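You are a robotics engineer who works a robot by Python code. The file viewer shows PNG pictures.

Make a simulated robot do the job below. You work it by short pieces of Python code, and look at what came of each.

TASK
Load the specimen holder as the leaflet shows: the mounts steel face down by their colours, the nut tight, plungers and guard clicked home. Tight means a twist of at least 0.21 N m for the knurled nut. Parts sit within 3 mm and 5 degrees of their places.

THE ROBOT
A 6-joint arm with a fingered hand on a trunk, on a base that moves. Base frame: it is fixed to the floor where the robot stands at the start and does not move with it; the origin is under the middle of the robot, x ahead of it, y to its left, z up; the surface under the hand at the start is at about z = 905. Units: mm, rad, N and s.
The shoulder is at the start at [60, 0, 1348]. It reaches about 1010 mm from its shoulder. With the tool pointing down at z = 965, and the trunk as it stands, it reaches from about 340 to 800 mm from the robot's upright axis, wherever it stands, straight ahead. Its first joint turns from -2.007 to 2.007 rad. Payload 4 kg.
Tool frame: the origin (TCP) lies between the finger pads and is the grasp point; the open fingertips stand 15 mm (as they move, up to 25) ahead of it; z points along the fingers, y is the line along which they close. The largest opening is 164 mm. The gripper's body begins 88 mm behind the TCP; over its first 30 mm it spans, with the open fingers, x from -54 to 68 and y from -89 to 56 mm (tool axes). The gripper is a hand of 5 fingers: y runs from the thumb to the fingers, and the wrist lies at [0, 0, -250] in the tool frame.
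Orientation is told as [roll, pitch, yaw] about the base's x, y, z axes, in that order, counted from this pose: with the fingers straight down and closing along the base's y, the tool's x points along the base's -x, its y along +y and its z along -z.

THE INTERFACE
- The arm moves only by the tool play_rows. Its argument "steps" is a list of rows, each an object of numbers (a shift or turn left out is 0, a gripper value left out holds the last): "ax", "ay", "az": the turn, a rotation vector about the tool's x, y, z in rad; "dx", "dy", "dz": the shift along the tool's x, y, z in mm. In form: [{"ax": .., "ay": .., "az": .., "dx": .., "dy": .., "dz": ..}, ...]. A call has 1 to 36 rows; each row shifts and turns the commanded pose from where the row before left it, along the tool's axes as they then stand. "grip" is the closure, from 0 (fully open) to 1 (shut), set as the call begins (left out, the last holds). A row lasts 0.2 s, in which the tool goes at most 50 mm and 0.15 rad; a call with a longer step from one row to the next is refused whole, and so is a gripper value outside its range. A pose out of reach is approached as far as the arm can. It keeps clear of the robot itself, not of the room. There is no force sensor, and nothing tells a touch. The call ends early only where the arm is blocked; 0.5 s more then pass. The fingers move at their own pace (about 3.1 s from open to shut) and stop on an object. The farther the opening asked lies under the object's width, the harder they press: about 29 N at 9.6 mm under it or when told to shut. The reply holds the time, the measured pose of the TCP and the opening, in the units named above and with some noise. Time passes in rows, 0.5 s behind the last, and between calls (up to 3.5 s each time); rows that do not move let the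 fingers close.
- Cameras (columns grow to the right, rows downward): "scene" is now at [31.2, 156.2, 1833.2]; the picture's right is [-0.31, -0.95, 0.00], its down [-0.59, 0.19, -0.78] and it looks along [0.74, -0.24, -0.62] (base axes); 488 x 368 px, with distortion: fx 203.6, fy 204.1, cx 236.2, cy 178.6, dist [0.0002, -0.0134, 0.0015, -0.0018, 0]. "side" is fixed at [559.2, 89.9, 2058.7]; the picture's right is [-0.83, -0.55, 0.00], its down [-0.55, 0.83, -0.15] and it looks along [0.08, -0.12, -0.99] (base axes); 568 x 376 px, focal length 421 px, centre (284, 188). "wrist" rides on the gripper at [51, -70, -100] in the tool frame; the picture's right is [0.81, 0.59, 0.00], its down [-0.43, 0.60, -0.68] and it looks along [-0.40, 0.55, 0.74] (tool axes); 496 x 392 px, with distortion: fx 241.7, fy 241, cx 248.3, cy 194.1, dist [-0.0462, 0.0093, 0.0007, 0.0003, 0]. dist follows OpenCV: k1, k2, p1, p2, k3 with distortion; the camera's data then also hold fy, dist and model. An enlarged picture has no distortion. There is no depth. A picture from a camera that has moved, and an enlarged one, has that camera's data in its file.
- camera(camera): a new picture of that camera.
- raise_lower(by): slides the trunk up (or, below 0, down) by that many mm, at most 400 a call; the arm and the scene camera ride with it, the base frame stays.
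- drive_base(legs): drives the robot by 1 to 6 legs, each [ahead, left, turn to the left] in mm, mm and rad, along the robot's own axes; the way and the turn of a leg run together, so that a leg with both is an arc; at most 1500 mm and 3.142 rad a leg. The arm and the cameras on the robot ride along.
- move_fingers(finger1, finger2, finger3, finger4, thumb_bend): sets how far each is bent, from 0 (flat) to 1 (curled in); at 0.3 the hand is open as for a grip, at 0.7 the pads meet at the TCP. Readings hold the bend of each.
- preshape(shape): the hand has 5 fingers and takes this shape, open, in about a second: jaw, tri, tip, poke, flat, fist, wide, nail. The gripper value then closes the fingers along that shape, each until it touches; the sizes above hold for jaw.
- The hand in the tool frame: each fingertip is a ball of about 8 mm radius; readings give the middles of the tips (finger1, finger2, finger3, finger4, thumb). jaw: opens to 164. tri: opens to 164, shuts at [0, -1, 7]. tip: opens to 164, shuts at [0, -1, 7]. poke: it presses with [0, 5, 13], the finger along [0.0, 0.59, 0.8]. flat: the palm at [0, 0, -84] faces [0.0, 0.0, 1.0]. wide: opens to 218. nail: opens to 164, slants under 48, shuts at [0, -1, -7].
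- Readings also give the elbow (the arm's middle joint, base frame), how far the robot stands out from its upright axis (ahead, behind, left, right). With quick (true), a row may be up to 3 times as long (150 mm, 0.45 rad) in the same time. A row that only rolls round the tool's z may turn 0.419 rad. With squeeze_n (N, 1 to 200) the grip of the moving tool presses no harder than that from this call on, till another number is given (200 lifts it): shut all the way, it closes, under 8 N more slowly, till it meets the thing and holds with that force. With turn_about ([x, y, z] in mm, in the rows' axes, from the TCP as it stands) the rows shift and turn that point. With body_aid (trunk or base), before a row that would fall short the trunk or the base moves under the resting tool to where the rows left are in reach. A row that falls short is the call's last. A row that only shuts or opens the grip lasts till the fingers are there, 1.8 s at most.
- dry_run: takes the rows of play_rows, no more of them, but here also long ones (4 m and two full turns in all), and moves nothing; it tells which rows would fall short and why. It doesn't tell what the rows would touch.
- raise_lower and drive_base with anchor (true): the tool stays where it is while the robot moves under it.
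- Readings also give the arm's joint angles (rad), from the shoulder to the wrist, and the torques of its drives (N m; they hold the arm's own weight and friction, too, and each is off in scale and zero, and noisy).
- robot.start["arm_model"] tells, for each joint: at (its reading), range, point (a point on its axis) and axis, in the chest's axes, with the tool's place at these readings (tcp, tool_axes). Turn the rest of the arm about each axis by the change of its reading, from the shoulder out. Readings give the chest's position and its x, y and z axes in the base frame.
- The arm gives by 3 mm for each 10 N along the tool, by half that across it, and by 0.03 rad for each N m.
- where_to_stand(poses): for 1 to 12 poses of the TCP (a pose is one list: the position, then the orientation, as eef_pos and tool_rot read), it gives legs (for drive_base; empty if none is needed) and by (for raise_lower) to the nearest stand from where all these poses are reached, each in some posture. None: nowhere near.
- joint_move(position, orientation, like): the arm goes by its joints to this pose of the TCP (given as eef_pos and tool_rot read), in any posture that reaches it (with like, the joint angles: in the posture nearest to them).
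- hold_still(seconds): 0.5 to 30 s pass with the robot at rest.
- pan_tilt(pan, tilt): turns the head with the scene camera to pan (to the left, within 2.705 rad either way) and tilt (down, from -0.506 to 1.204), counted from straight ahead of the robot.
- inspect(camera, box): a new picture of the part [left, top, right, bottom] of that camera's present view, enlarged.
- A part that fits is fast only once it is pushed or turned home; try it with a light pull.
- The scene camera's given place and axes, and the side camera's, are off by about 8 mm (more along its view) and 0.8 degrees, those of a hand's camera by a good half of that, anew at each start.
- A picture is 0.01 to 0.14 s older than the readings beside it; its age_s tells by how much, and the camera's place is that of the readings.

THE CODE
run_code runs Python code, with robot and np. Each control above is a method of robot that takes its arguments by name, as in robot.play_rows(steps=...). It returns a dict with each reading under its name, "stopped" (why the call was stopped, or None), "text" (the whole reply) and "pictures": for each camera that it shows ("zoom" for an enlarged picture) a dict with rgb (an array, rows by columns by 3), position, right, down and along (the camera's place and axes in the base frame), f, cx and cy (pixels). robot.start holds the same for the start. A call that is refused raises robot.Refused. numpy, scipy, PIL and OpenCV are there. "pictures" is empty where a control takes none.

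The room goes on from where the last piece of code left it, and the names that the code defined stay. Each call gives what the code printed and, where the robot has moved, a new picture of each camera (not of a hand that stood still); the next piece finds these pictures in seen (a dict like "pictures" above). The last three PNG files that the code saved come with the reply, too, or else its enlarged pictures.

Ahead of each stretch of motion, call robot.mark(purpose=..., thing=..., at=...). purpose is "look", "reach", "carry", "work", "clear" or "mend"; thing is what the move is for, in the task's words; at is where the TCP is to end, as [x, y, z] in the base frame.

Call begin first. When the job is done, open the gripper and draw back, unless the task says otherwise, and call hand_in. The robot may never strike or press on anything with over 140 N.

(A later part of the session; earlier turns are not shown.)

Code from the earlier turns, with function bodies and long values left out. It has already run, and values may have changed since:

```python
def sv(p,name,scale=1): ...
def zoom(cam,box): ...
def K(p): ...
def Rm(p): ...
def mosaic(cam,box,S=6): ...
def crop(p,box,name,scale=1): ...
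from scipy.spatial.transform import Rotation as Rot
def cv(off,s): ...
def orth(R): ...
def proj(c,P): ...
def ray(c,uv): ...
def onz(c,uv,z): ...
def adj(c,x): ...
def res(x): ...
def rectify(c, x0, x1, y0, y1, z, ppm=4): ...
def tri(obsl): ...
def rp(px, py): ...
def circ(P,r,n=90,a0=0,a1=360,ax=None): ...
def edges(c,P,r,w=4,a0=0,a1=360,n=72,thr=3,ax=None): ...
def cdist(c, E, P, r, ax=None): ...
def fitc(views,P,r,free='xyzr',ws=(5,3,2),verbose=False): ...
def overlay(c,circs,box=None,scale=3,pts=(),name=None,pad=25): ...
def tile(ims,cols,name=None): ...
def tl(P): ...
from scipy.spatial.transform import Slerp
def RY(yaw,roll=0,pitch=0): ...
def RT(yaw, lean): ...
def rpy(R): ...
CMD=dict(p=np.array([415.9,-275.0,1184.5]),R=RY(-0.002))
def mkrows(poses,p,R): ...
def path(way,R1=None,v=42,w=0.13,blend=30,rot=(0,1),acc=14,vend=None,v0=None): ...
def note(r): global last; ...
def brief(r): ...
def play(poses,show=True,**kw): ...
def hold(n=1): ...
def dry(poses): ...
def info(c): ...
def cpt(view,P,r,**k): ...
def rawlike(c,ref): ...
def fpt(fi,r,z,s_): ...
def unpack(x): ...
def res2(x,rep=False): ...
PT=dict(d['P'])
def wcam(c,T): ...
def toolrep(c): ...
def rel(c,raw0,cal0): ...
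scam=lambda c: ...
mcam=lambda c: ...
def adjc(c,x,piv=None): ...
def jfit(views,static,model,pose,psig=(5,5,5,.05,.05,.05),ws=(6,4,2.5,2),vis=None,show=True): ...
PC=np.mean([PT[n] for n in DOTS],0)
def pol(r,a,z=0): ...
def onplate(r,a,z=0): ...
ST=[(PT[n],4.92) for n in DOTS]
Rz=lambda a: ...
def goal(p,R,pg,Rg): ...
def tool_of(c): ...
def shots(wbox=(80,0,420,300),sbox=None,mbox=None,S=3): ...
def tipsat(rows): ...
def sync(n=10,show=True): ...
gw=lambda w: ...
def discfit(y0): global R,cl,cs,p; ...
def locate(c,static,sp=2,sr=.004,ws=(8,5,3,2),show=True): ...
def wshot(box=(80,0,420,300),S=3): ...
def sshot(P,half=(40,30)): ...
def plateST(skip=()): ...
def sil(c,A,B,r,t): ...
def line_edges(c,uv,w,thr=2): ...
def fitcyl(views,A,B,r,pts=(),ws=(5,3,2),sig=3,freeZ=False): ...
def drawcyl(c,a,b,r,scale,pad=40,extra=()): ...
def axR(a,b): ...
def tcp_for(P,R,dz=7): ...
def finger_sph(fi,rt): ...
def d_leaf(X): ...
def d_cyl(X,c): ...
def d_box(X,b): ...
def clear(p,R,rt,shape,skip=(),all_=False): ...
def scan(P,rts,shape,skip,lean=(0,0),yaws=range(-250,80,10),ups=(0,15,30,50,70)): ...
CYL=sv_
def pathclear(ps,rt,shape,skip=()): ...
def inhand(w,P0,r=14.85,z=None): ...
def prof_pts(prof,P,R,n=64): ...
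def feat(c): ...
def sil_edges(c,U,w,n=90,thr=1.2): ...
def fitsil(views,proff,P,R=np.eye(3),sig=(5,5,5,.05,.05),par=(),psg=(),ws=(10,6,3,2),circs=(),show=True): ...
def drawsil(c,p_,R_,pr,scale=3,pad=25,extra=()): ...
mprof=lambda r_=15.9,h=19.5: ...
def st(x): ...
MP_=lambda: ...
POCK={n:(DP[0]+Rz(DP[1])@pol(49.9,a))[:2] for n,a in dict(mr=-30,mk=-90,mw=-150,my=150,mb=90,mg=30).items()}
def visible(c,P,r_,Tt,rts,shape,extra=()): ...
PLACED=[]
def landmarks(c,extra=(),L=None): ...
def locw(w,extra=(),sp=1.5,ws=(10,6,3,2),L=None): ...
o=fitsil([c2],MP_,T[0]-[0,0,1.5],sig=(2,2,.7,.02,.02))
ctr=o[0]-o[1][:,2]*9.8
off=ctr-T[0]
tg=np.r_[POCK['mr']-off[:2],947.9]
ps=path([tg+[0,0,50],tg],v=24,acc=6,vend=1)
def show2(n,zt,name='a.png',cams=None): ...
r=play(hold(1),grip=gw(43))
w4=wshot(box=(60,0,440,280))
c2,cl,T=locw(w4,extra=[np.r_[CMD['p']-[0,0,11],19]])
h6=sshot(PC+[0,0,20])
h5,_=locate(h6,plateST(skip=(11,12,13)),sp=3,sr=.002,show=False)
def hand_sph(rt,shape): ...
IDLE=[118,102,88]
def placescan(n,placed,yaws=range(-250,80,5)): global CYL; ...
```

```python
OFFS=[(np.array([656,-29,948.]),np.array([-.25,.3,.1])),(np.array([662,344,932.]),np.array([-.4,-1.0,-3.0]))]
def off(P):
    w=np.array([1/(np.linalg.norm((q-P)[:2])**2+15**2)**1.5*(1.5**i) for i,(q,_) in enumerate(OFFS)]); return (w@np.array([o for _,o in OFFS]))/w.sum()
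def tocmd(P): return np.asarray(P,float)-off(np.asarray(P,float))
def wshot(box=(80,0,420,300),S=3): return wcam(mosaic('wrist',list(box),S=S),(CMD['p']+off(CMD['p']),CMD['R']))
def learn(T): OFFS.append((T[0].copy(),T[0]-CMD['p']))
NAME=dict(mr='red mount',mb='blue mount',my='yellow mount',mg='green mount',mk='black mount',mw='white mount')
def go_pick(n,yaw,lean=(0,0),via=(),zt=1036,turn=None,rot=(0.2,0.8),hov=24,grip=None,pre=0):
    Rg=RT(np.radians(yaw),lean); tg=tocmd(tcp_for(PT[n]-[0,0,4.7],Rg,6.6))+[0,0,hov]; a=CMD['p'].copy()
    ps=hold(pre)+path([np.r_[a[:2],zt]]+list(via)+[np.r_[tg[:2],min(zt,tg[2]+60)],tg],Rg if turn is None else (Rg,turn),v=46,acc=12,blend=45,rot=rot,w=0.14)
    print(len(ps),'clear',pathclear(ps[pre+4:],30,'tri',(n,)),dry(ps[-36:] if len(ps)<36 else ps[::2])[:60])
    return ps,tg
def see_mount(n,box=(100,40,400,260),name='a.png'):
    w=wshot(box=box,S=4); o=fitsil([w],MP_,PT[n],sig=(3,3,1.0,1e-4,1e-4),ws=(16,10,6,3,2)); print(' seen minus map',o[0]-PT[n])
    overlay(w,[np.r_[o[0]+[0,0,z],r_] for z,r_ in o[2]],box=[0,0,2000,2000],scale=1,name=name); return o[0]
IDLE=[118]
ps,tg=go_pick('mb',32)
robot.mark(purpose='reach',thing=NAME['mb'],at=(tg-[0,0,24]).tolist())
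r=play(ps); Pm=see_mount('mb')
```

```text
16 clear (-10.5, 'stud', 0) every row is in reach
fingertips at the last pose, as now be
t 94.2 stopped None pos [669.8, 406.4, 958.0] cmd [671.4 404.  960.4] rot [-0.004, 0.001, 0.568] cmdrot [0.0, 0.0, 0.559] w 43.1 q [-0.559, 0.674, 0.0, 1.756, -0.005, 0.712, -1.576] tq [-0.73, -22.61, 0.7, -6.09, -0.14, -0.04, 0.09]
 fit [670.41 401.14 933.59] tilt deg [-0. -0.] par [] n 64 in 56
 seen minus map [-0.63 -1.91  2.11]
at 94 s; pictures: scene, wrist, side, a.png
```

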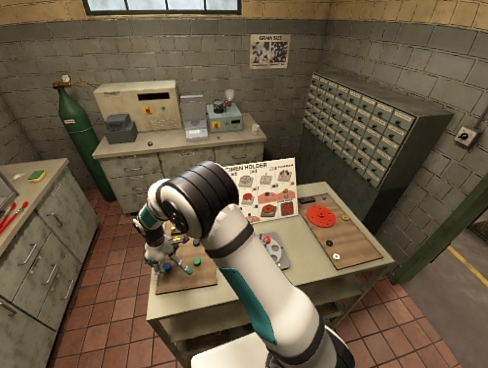

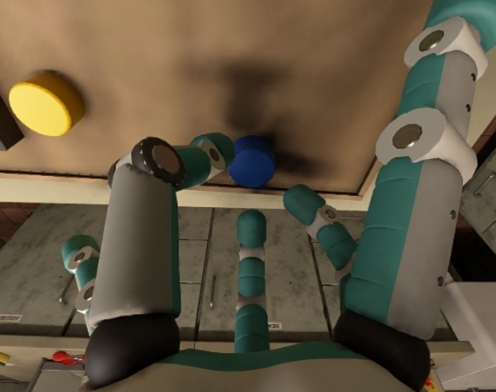

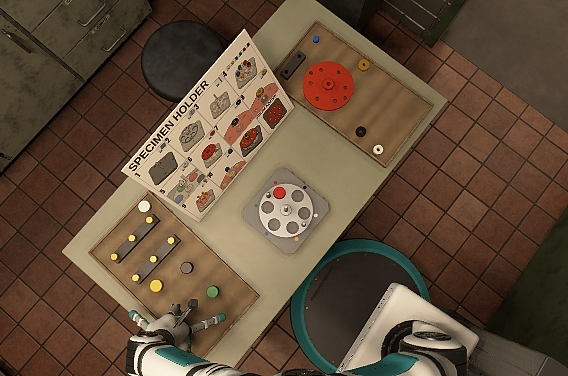

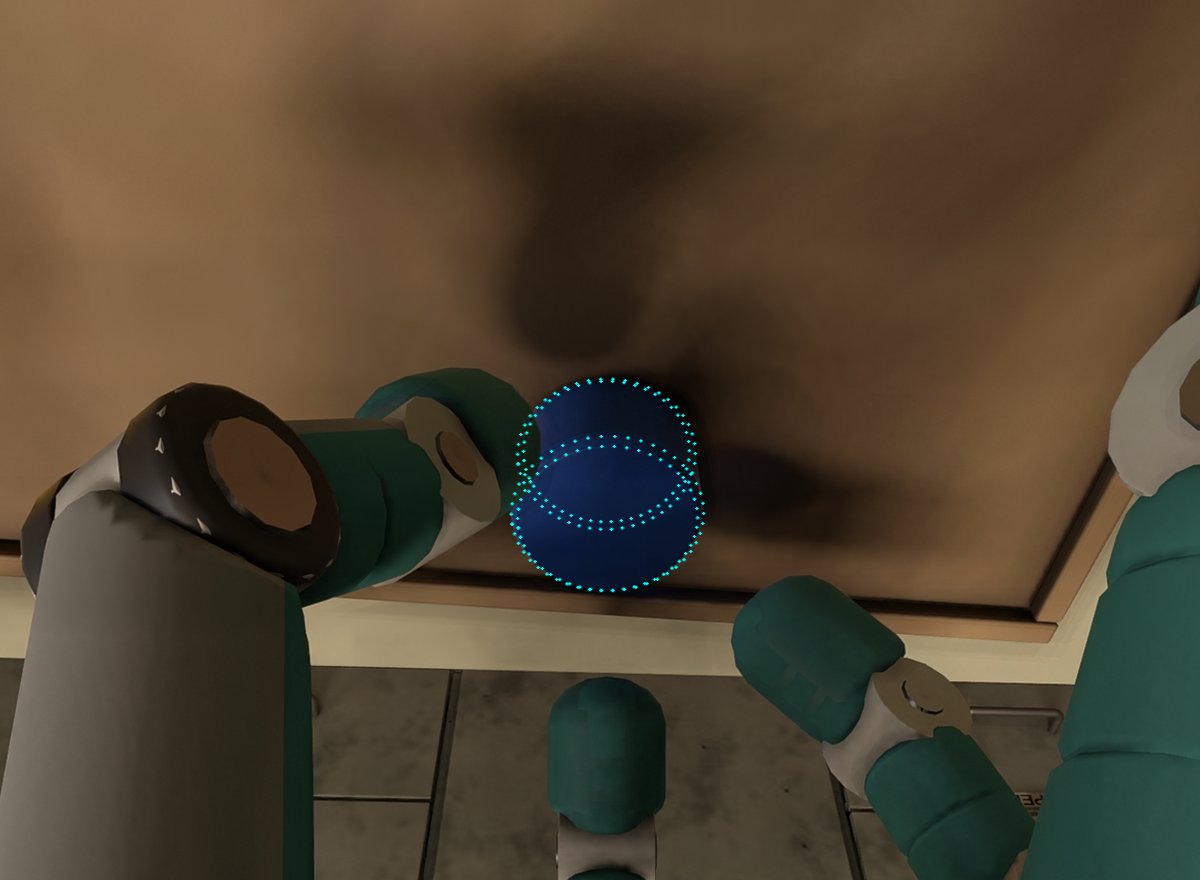

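```python
MPe=lambda e=0: [(e*.7,14.6+e*.7),(-1.1+e*.3,15.68+e),(-18.6-e*.3,15.68+e),(-19.6-e*.7,14.7+e*.7)]
def see_mount(n,box=(100,40,400,260),name='a.png'):
    w=wshot(box=box,S=4); o=fitsil([w],MPe,PT[n],sig=(3,3,.2,1e-4,1e-4),par=(0,),psg=(.3,),ws=(16,10,6,3,2)); print(' seen minus map',o[0]-PT[n])
    overlay(w,[np.r_[o[0]+[0,0,z],r_] for z,r_ in o[2]],box=[0,0,2000,2000],scale=1,name=name); return o[0]
def pc(ps,rt,shape,skip=(),n0=2,n1=2):
    pp=[(CMD['p'],CMD['R'])]+list(ps); out=[]
    for i in range(len(pp)-1):
        sl=Slerp([0,1],Rot.from_matrix([pp[i][1],pp[i+1][1]]))
        v=min(clear((lambda q:q+off(q))(pp[i][0]*(1-u)+pp[i+1][0]*u),sl(u).as_matrix(),rt,shape,skip) for u in (0.25,0.5,0.75,1)); out.append('%.0f%s'%(v[0],v[1] if v[0]<10 else ''))
    return ' '.join(out)
def grab(n,Pm,dz=4.7):
    tg=tocmd(tcp_for(Pm-[0,0,dz],CMD['R'],6.6))
    r=play(path([tg+[0,0,14],tg],v=12,acc=6,blend=6),show=False); assert r['stopped'] is None,r['stopped']
    r=play(hold(1),grip=1.0,squeeze_n=8); print(r['fingertips']); assert r['stopped'] is None and 20<r['grip_width']<34
    global INH; INH=CMD['R'].T@np.array([0,0,dz])+[0,0,6.6]; 
    global RIN; RIN=CMD['R'].T.copy()
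def carry_mount(n,yaw,via=(),zt=1042,rot=(0.2,0.75),turn=None):
    global IDLE
    Rg=Rz(np.radians(yaw)-rpy(CMD['R'])[2])@CMD['R']; a=CMD['p'].copy()
    tg=tocmd(np.r_[POCK[n],930.3+5+19.6]-Rg@INH)
    ps=path([np.r_[a[:2],zt]]+list(via)+[np.r_[tg[:2],zt],tg],Rg if turn is None else (Rg,turn),v=46,acc=11,blend=36,rot=rot,w=0.14)
    IDLE=[118,102,88]; CYL.pop(n,None); print(len(ps),'clear',pc(ps,21.5,'tri')); IDLE=[118]
    return ps,tg
def see_hover(n):
    global c2,h5,T
    w4=wshot(box=(40,0,460,280)); c2,cl,T=locw(w4,extra=[np.r_[CMD['p']-[0,0,11],19]]); learn(T)
    h6=sshot(PC+[0,0,20]); h5,_=locate(h6,ST+plateST()[14:],sp=3,sr=.002,ws=(5,3,2),show=False)
    P0=T[0]+T[1]@INH; R0_=T[1]@RIN@np.eye(3); R0_=axR(R0_[:,2],np.zeros(3))
    o=fitsil([c2],MPe,P0,R0_,sig=(2,2,.4,.01,.01),par=(0,),psg=(.3,),ws=(12,8,5,3,2)); print(' wrist only, off pocket',o[0][:2]-POCK[n])
    o=fitsil([c2,h5],MPe,o[0],R0_,sig=(1,1,.6,.015,.015),par=(0,),psg=(.3,),ws=(5,3,2)); ctr=o[0]-o[1][:,2]*13; print(' both, off pocket',ctr[:2]-POCK[n])
    ex=[np.r_[POCK[n],930.3,17.1]]
    tile([drawsil(c2,*o,scale=3,pad=50,extra=ex),drawsil(h5,*o,scale=7,pad=30,extra=ex)],2,'b.png'); overlay(c2,cl,box=[0,0,2000,2000],scale=1,name='a.png')
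    return ctr
Pm=see_mount('mb'); grab('mb',Pm)
ps,tg=carry_mount('mb',38)
```

```text
fit [670.48 402.64 931.5 ] tilt deg [-0. -0.] par [0.28] n 63 in 59
 seen minus map [-0.55 -0.41  0.02]
t 96.8 stopped None pos [669.8, 405.7, 935.2] cmd [670.9 403.6 936.4] rot [-0.004, 0.003, 0.568] cmdrot [0.0, 0.0, 0.559] w 27.1 q [-0.559, 0.721, 0.0, 1.752, -0.005, 0.67, -1.576] tq [-0.7, -23.36, 0.95, -6.01, -0.13, -0.05, 0.09]
[[98.7, -31.4, 1.3], [12.8, 18.7, 6.1], [-13.2, 18.3, 7.1], [-104.4, -34.4, -3.2], [-0.1, -20.8, 7.3]]
16 clear 40 41 47 65 88 91 91 90 91 66 40 33 19 19 16 13
at 97 s; pictures: scene, wrist, side, a.png
```

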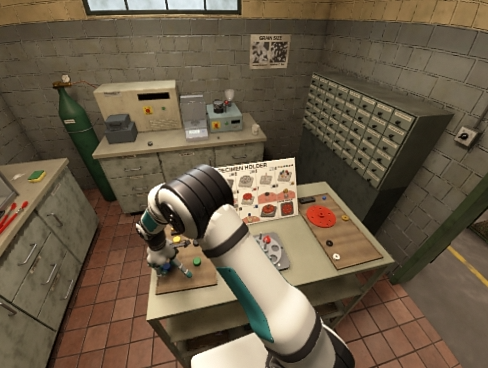

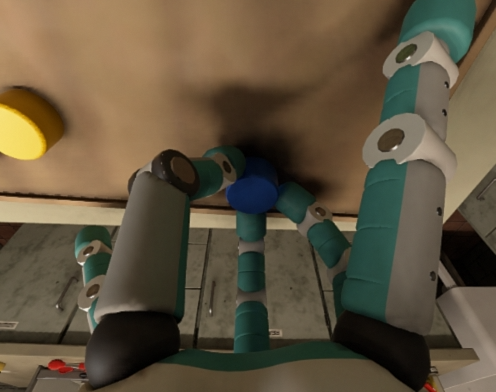

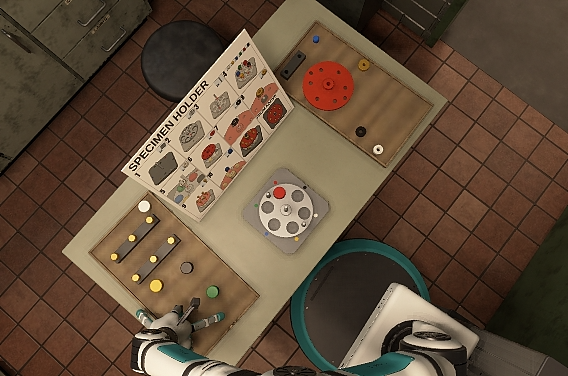

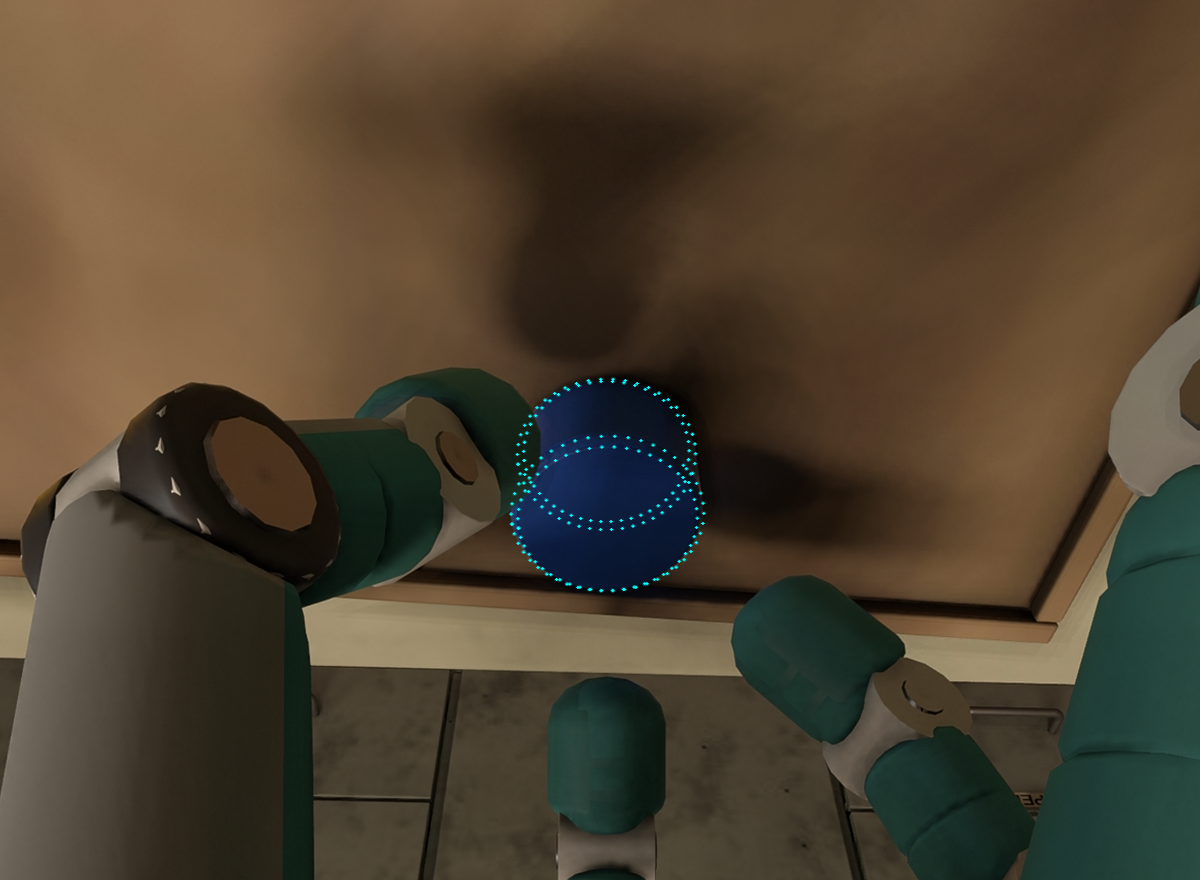

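```python
HELD=[]
_hs=hand_sph
def hand_sph(rt,shape):
    S=_hs(rt,shape); return np.vstack([S]+HELD) if HELD else S
def pcv(ps,rt,shape,skip=()):
    pp=[(CMD['p'],CMD['R'])]+list(ps); out=[]
    for i in range(len(pp)-1):
        sl=Slerp([0,1],Rot.from_matrix([pp[i][1],pp[i+1][1]]))
        out.append(min(clear((lambda q:q+off(q))(pp[i][0]*(1-u)+pp[i+1][0]*u),sl(u).as_matrix(),rt,shape,skip) for u in (0.33,0.66,1)))
    return out
def fmt(o): return ' '.join('%.0f%s'%(v,n if v<10 else '') for v,n in o)
def best(mk,opts,rt,shape,skip=(),need=12):
    """the first option whose moving part keeps its distance"""
    res_=[]
    for op in opts:
        ps=mk(*op); o=pcv(ps,rt,shape,skip); a,b=CMD['p'],ps[-1][0]
        mid=[v for (v,_),(q,_),(q0,_) in zip(o,ps,[(a,0)]+ps[:-1]) if np.linalg.norm((q-a)[:2])>3 and np.linalg.norm((q0-b)[:2])>3]
        res_.append((min(mid),op,ps,o))
        if min(mid)>=need: break
    else:
        m=max(q[0] for q in res_); res_.append(next(q for q in res_ if q[0]>=m-1))
    m,op,ps,o=res_[-1]; print('option',op,'rows',len(ps),'clear',fmt(o)); return ps
def carry_mount(n,yaw,via=(),rot=(0.2,0.75),turn=None,z0=975):
    global IDLE,HELD
    Rg=Rz(np.radians(yaw)-rpy(CMD['R'])[2])@CMD['R']; a=CMD['p'].copy()
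    tg=tocmd(np.r_[POCK[n],930.3+5+19.6]-Rg@INH)
    mk=lambda zt,bl: path([np.r_[a[:2],max(z0,zt-30)]]+[np.r_[v[:2],zt] for v in via]+[np.r_[tg[:2],zt],tg],Rg if turn is None else (Rg,turn),v=46,acc=11,blend=bl,rot=rot,w=0.14)
    IDLE=[118,102,88]; CYL.pop(n,None); HELD=[np.r_[pol(8,a_,14),8] for a_ in range(0,360,60)]
    ps=best(mk,[(z,b) for z in (1005,1020,1035,1050,1065) for b in (36,20)],21.5,'tri'); IDLE=[118]; HELD=[]
    return ps,tg
ps,tg=carry_mount('mb',38)
robot.mark(purpose='carry',thing=NAME['mb'],at=(tg-[0,0,9]).tolist())
r=play(ps); print(r['fingertips']); ctr=see_hover('mb')
```

```text
option (1005, 36) rows 13 clear 40 40 40 33 27 29 39 45 22 15 14 16 13
t 99.8 stopped None pos [620.5, 51.1, 955.7] cmd [620.3  49.2 956.8] rot [0.001, 0.007, 0.668] cmdrot [0.0, 0.0, 0.663] w 27.2 q [0.157, 0.445, 0.0, 2.185, -0.009, 0.515, -2.388] tq [-1.1, -17.88, 0.77, -4.91, -0.18, -0.14, 0.15]
[[98.3, -31.3, 1.2], [12.8, 18.7, 6.1], [-13.2, 17.8, 6.6], [-95.0, -30.8, 4.1], [-0.1, -20.8, 7.3]]
 located: shift [-0.01 -0.12  0.49] turn [ 0.3  -1.01 -0.74] {0: (21, 1.1), 1: (34, 0.5), 2: (24, 0.4), 3: (9, 0.3)}
 tool [620.22  49.38 957.31] cmd [620.31  49.22 956.81] [-0.39 -0.99 -0.74]
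 fit [619.44  50.11 955.48] tilt deg [-0.14 -0.21] par [0.2] n 49 in 39
 wrist only, off pocket [-0.61  0.64]
 fit [619.3   49.64 955.88] tilt deg [-0.13 -0.76] par [0.07] n 96 in 83
 both, off pocket [-0.72  0.35]
at 100 s; pictures: scene, wrist, side, b.png, a.png
```

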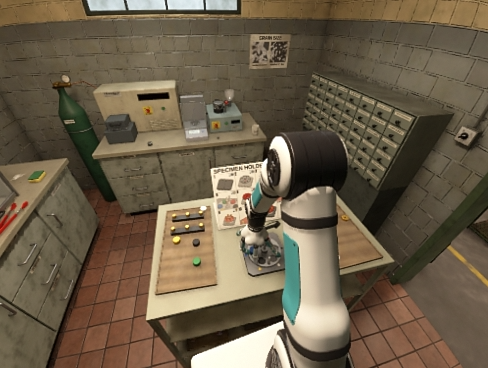

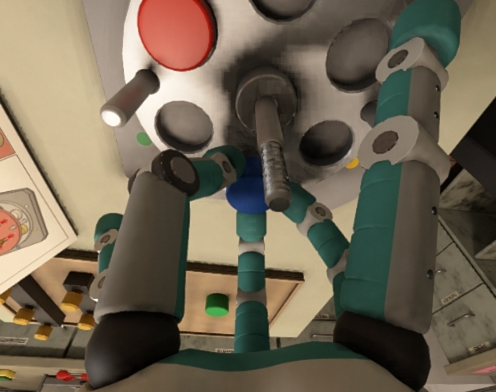

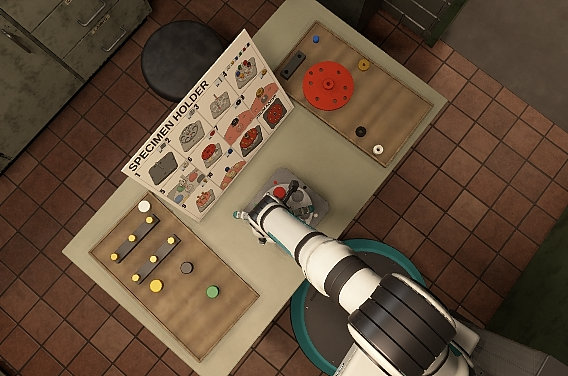

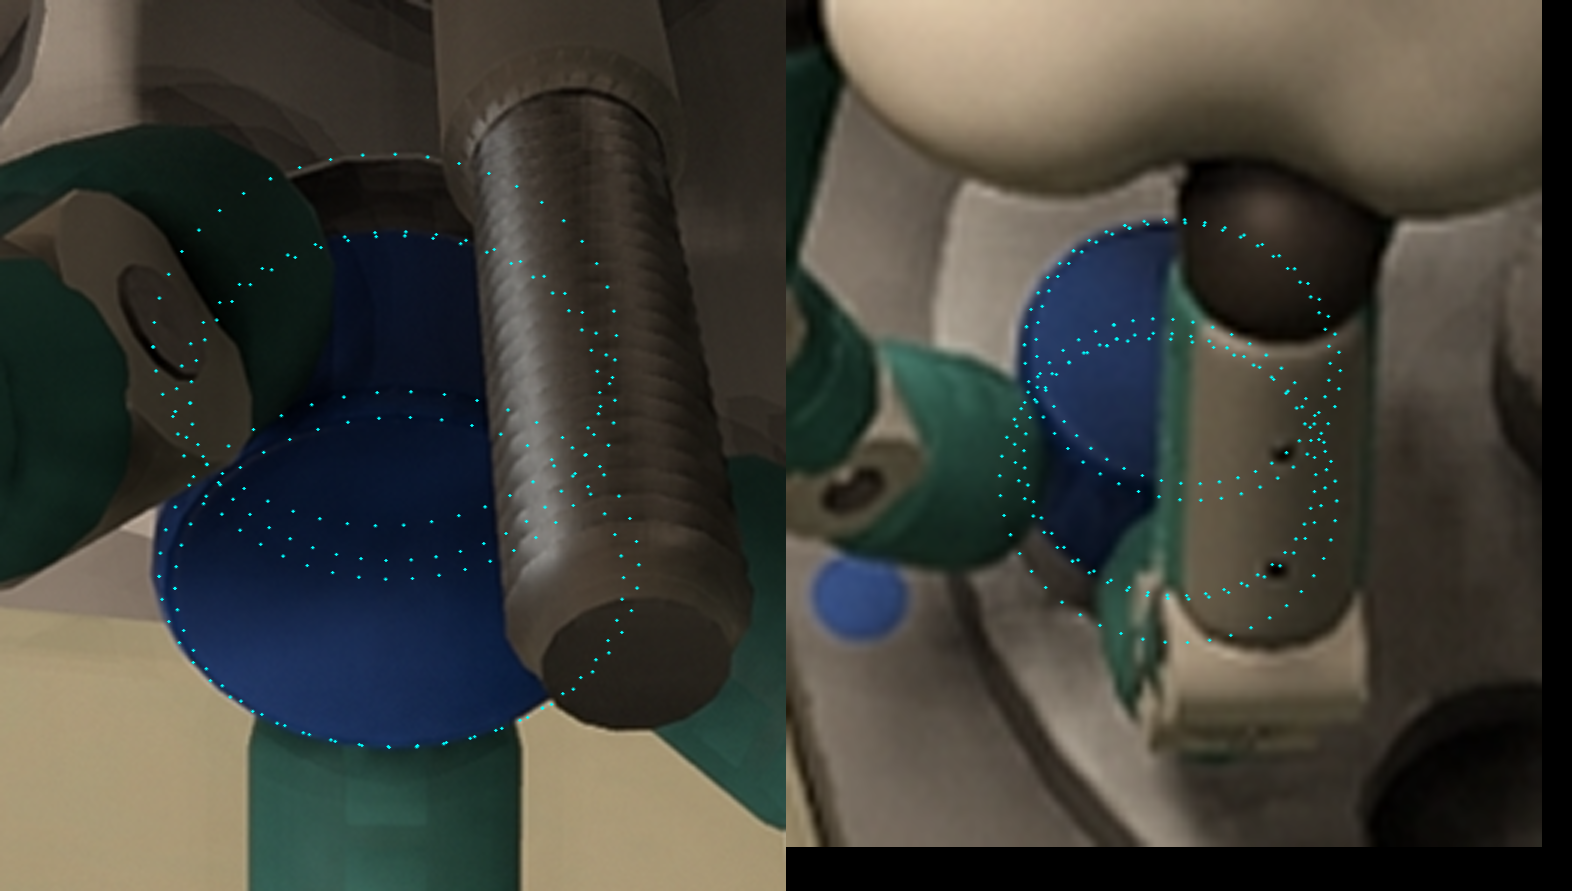

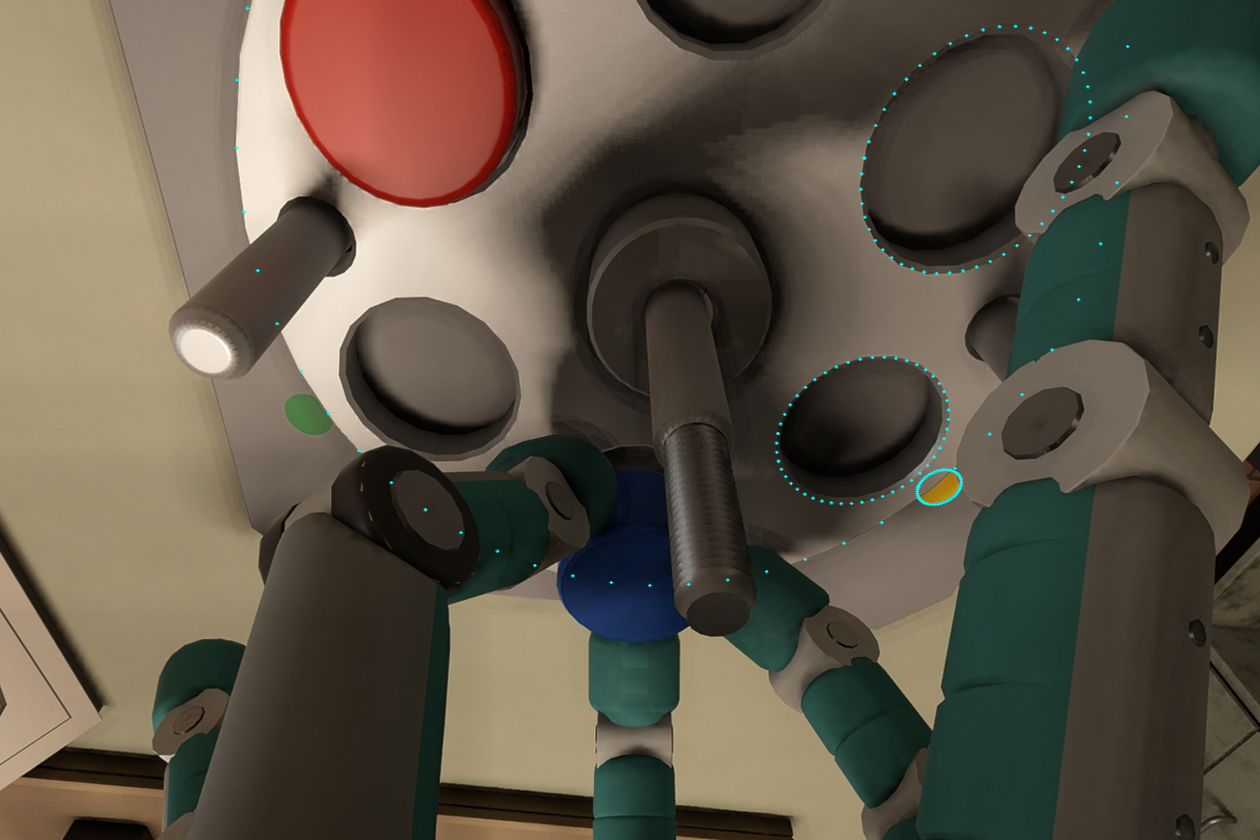

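```python
def landmarks(c,extra=(),L=None):
    L=L or [q for i,q in enumerate(plateST()) if not(6<=i<12 and ['mg','mb','my','mw','mk','mr'][i-6] in PLACED) and i not in(12,13)]
    return [q for q in L if visible(c,q[0],q[1],(CMD['p'],CMD['R']),None,None,extra)>(0.45 if q[1]<30 else 0.25)]
def insert(n,ctr,zt=947.7):
    tg=CMD['p']+np.r_[POCK[n]-ctr[:2],zt-T[0][2]]
    r=play(path([tg+[0,0,6],tg],v=4,acc=3,blend=2)); assert r['stopped'] is None
    PLACED.append(n); CYL[n]=(*POCK[n],15.7,940.2)
def go_pick(n,yaw,lean=(0,0),via=(),turn=None,rot=(0.2,0.8),hov=24,pre=3,zs=(1005,1020,1035,1050,1065)):
    Rg=RT(np.radians(yaw),lean); tg=tocmd(tcp_for(PT[n]-[0,0,4.7],Rg,6.6))+[0,0,hov]; a=CMD['p'].copy()
    mk=lambda zt,bl: hold(pre)+path([np.r_[a[:2],zt]]+[np.r_[v[:2],zt] for v in via]+[np.r_[tg[:2],min(zt,tg[2]+45)],tg],Rg if turn is None else (Rg,turn),v=46,acc=12,blend=bl,rot=rot,w=0.14)
    ps=best(mk,[(z,b) for z in zs for b in (36,20)],29,'tri',(n,)); print(dry(ps[:36])[:40])
    return ps,tg
def see_plate(name='c.png'):
    h7=mcam(mosaic('side',[240,178,334,240])); overlay(h7,[np.r_[POCK[n],940.2,14.6] for n in PLACED],box=[60,0,500,372],scale=2.5,name=name)
insert('mb',ctr)
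robot.mark(purpose='clear',thing=NAME['mb'],at=(CMD['p']+[0,0,50]).tolist())
ps,tg=go_pick('my',0)
robot.mark(purpose='reach',thing=NAME['my'],at=(tg-[0,0,24]).tolist())
r=play(ps,grip=gw(42)); Pm=see_mount('my'); see_plate()
```

```text
t 100.7 stopped None pos [621.8, 50.1, 947.4] cmd [621.   48.9 947.2] rot [-0.002, 0.005, 0.671] cmdrot [0.0, 0.0, 0.663] w 26.7 q [0.159, 0.469, 0.0, 2.178, -0.009, 0.496, -2.389] tq [-0.26, -16.76, 0.79, -4.5, -0.11, -0.18, 0.05]
option (1005, 36) rows 16 clear 5mb 5mb 5mb 5mb 12 25 21 23 41 42 55 54 49 30 20 18
every row is in reach
fingertips at the 
t 105.1 stopped None pos [787.1, 358.7, 957.4] cmd [788.8 355.1 960.1] rot [-0.006, 0.004, 0.005] cmdrot [0.0, 0.0, -0.0] w 42.4 q [-0.393, 0.86, 0.0, 1.41, -0.003, 0.873, -1.18] tq [-0.75, -26.54, 0.79, -6.8, -0.08, -0.09, 0.03]
 fit [787.55 353.41 931.49] tilt deg [-0.  0.] par [0.25] n 74 in 69
 seen minus map [-0.88 -0.78  0.01]
at 105 s; pictures: scene, wrist, side, a.png, c.png
```

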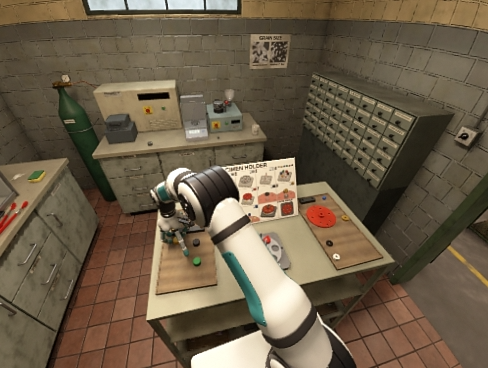

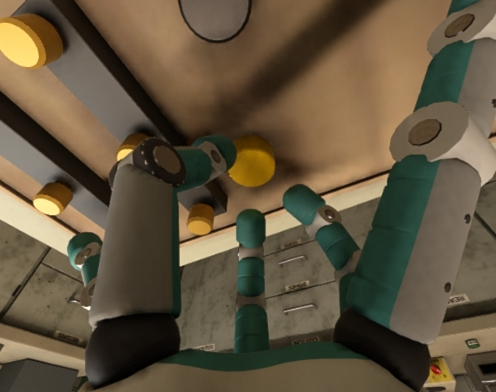

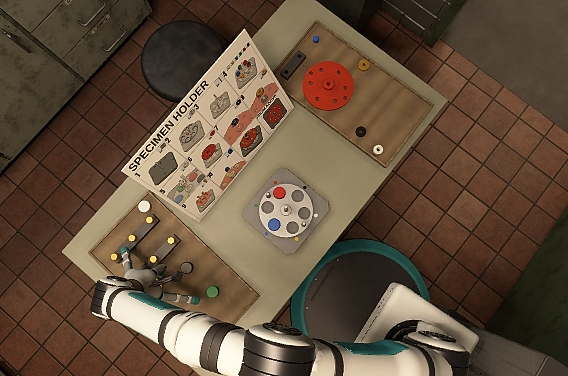

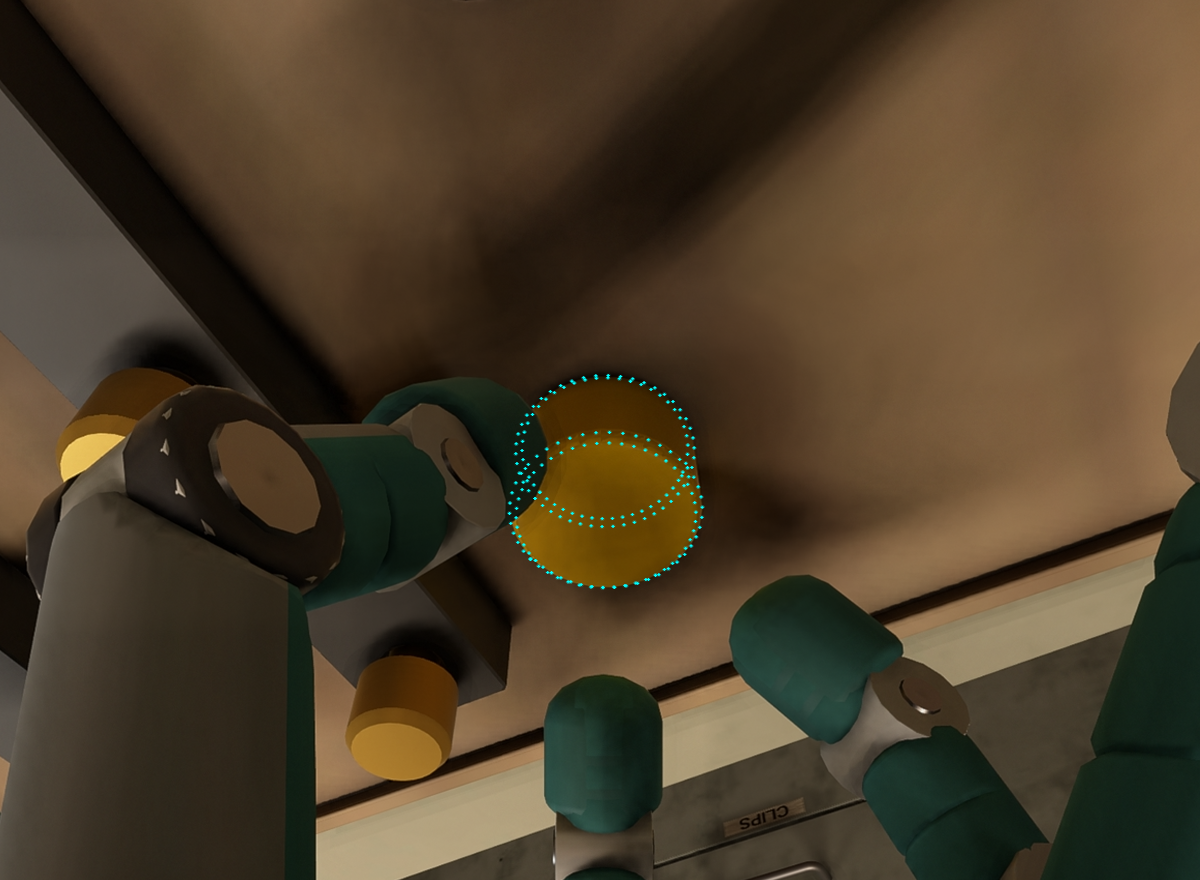

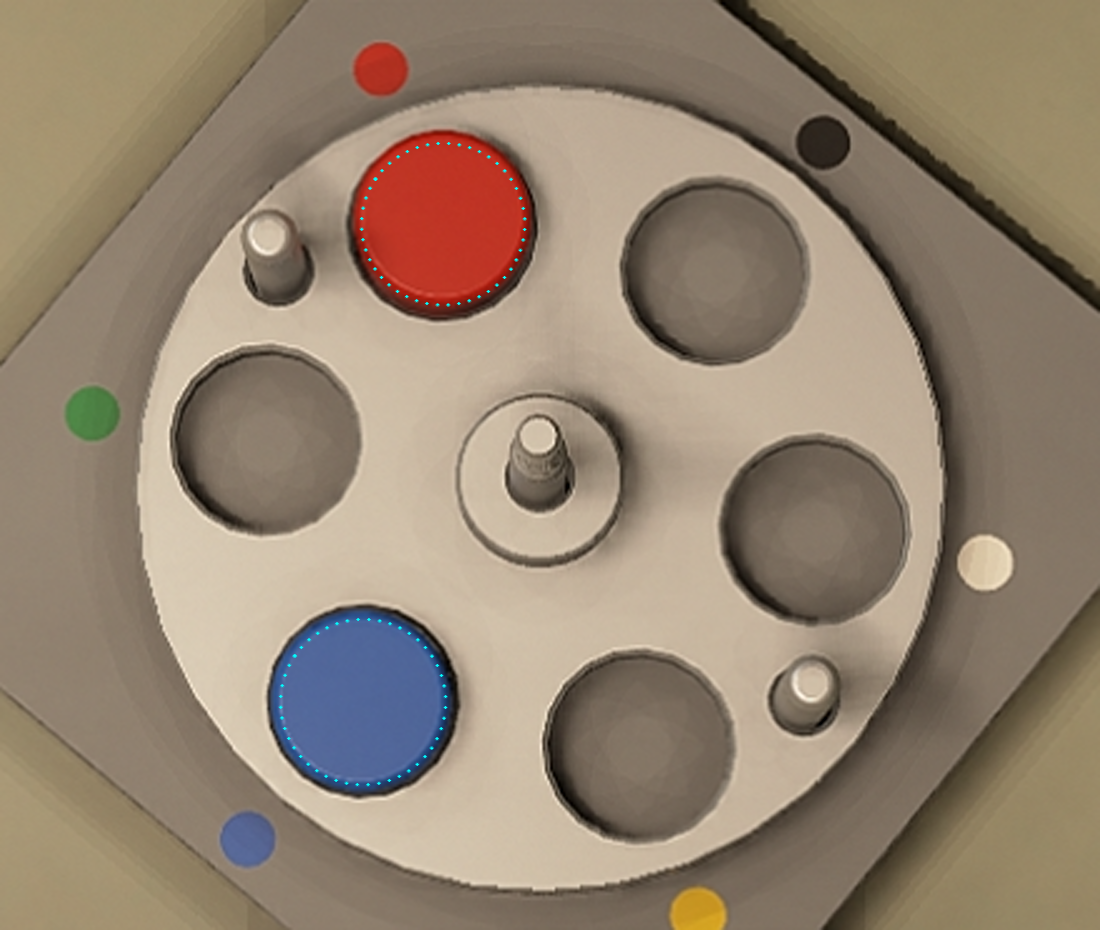

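```python
grab('my',Pm)
ps,tg=carry_mount('my',15,z0=1000)
robot.mark(purpose='carry',thing=NAME['my'],at=(tg-[0,0,9]).tolist())
r=play(ps); print(r['fingertips']); ctr=see_hover('my')
```

```text
t 108.0 stopped None pos [787.2, 356.6, 934.9] cmd [787.9 354.3 936.1] rot [-0.006, 0.002, 0.005] cmdrot [0.0, 0.0, -0.0] w 28.0 q [-0.393, 0.897, 0.0, 1.41, -0.003, 0.834, -1.182] tq [-0.78, -26.31, 0.71, -6.77, -0.14, -0.03, 0.09]
[[104.9, -34.3, -3.7], [11.3, 16.7, 5.5], [-13.6, 18.8, 6.6], [-104.3, -33.9, -3.0], [0.3, -21.9, 6.9]]
option (1035, 36) rows 15 clear 7rack1 13 25 36 42 44 45 47 65 47 23 14 10 10 10
t 111.5 stopped None pos [576.2, 29.7, 956.6] cmd [574.7  28.6 956.3] rot [-0.001, 0.005, 0.266] cmdrot [0.0, 0.0, 0.262] w 29.6 q [0.232, 0.379, 0.0, 2.307, -0.007, 0.459, -2.063] tq [-0.85, -15.2, 0.83, -5.07, -0.17, -0.04, 0.16]
[[95.8, -31.2, 2.1], [11.3, 16.7, 5.5], [-12.4, 17.6, 7.2], [-98.2, -31.6, 0.6], [-0.3, -22.6, 5.7]]
 located: shift [ 1.12 -0.4  -0.19] turn [-0.59  2.56 -0.53] {0: (36, 0.5), 1: (34, 0.8), 2: (16, 0.9), 3: (29, 0.5), 4: (36, 0.6), 5: (23, 0.4)}
 tool [575.56  28.29 956.47] cmd [574.75  28.6  956.33] [ 0.1   2.63 -0.53]
 fit [577.01  28.65 954.65] tilt deg [-0.06 -0.09] par [0.21] n 50 in 39
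 wrist only, off pocket [ 2.36 -0.12]
 fit [577.09  28.75 954.46] tilt deg [ 0.33 -0.19] par [0.28] n 89 in 68
 both, off pocket [2.36 0.02]
at 112 s; pictures: scene, wrist, side, b.png, a.png
```

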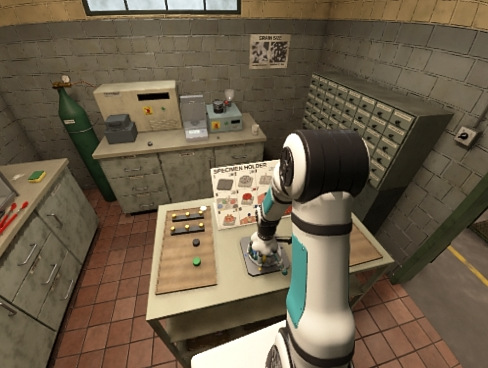

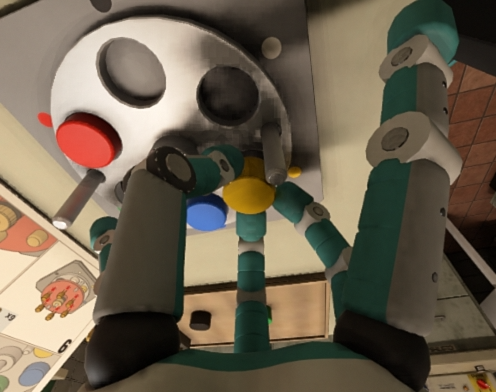

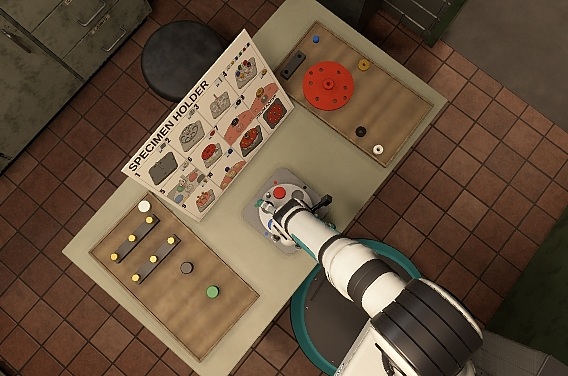

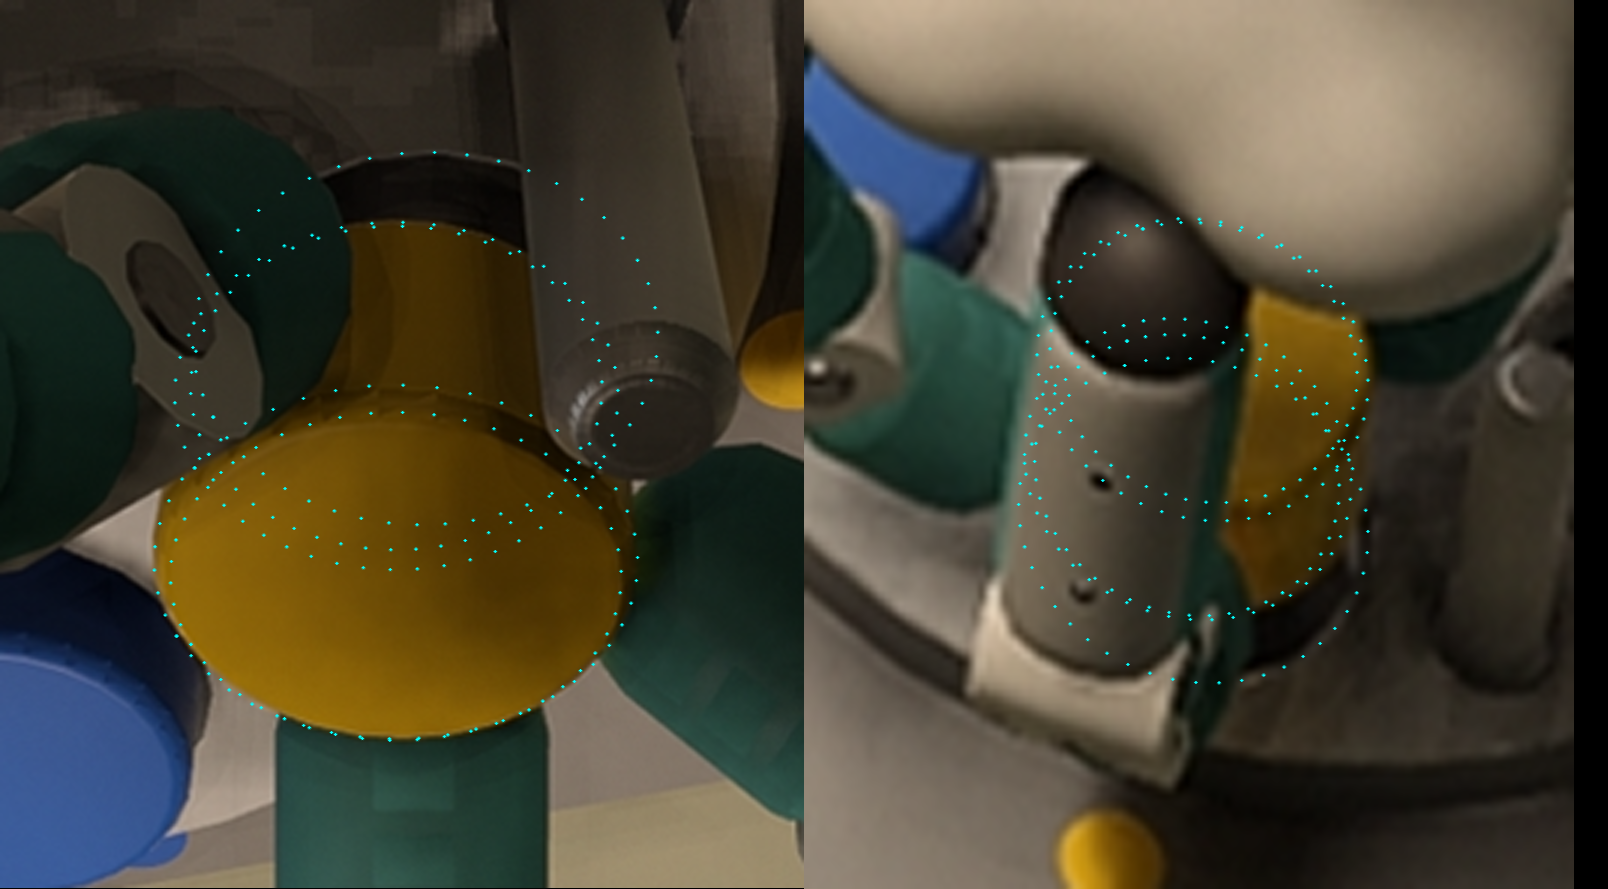

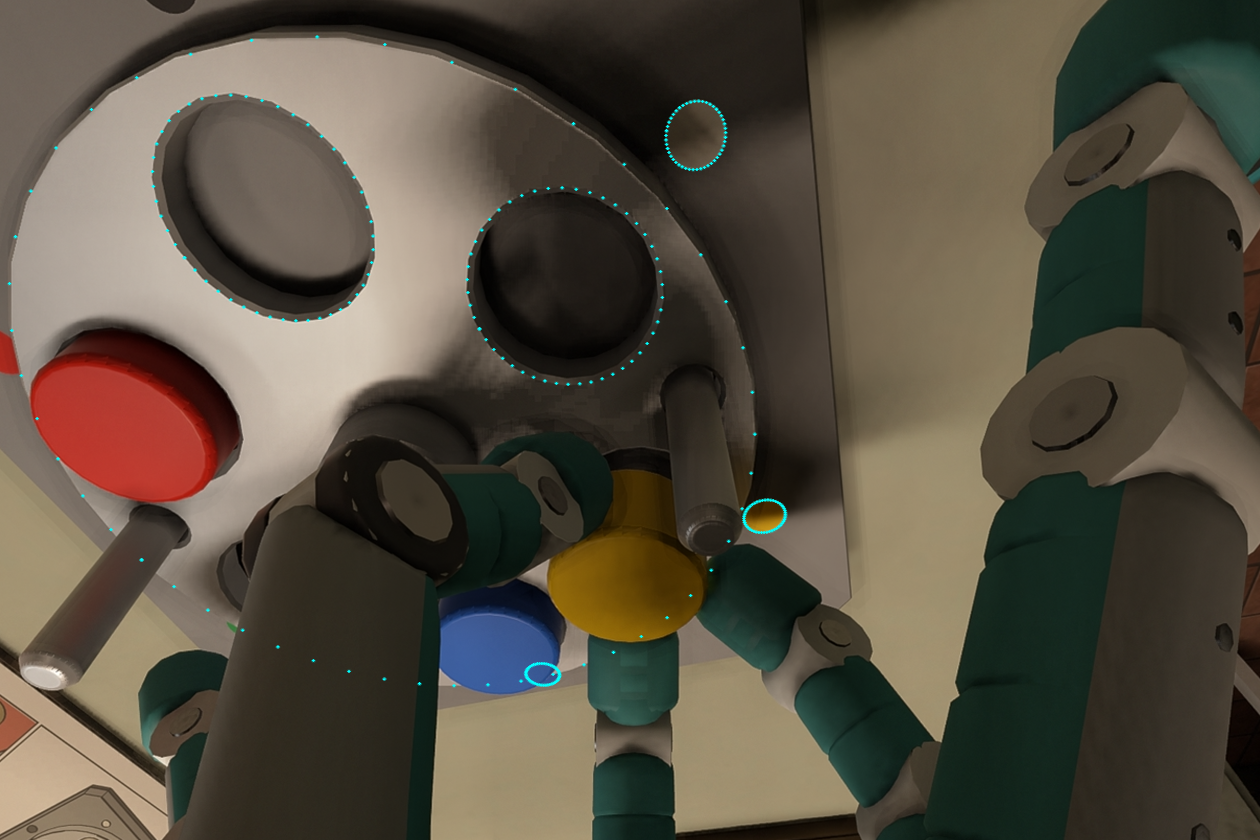

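```python
import inspect as _i
robot.mark(purpose='carry',thing='yellow mount',at=[float(POCK['my'][0]),float(POCK['my'][1]),947.7])
insert('my',ctr)
ps,tg=go_pick('mg',-25); print(tg,len(ps))
see_plate()
```

```text
t 112.6 stopped None pos [575.3, 29.3, 947.5] cmd [572.4  28.6 947.6] rot [-0.001, 0.005, 0.266] cmdrot [0.0, 0.0, 0.262] w 29.4 q [0.232, 0.398, 0.0, 2.311, -0.009, 0.435, -2.061] tq [-0.42, -15.36, 0.78, -4.37, -0.21, -0.07, 0.11]
option (1020, 20) rows 16 clear 5my 5my 5my 5my 11 13 13 21 49 71 90 87 75 61 51 47
every row is in reach
fingertips at the 
[656.92 285.37 960.2 ] 16
at 113 s; pictures: scene, wrist, side, c.png
```

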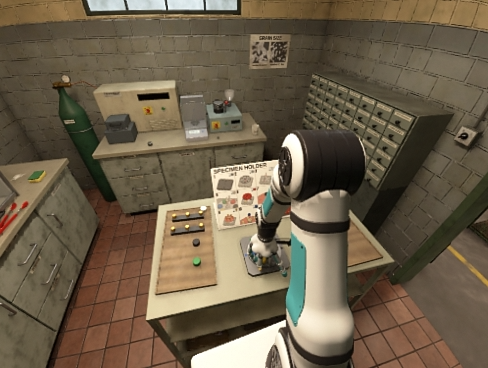

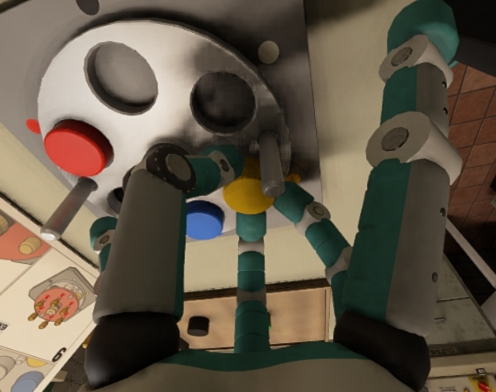

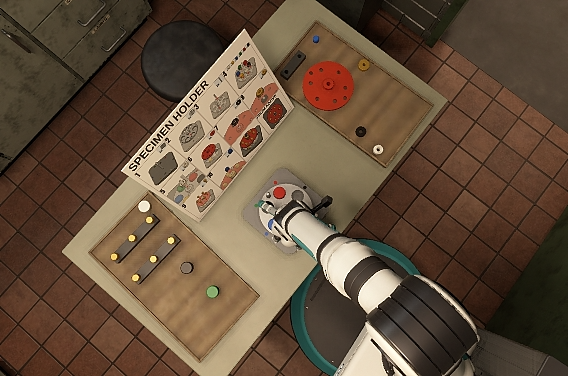

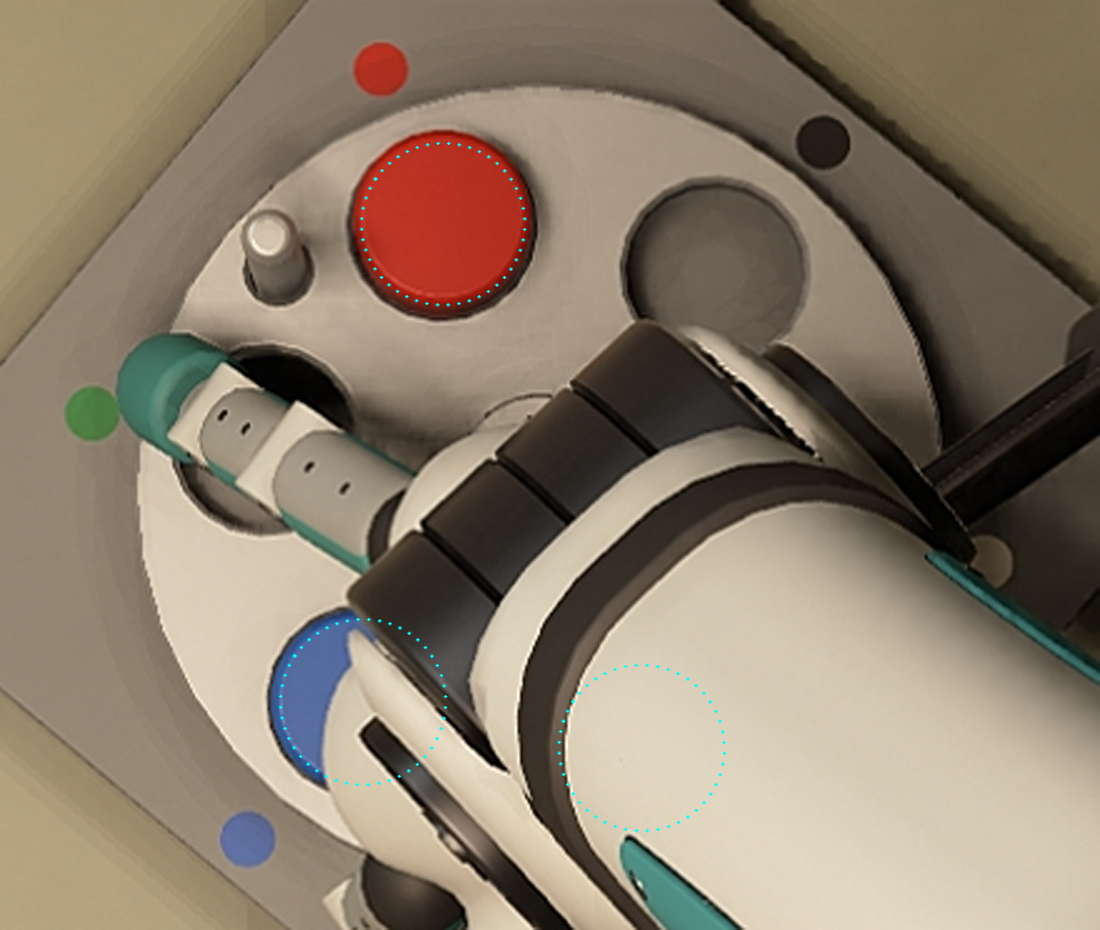

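```python
robot.mark(purpose='reach',thing='green mount',at=[float(x) for x in tg])
r=play(ps,grip=gw(42))
Pm=see_mount('mg'); see_plate()
```

```text
t 117.0 stopped None pos [654.6, 286.8, 958.1] cmd [656.9 285.4 960.2] rot [-0.003, 0.003, -0.425] cmdrot [0.0, 0.0, -0.436] w 42.9 q [-0.36, 0.548, 0.0, 1.99, 0.0, 0.606, -0.784] tq [-0.41, -19.97, 0.83, -5.38, -0.06, -0.1, 0.04]
 fit [656.42 284.55 931.49] tilt deg [-0. -0.] par [-0.03] n 75 in 58
 seen minus map [-0.14  0.12  0.  ]
at 117 s; pictures: scene, wrist, side, a.png, c.png
```

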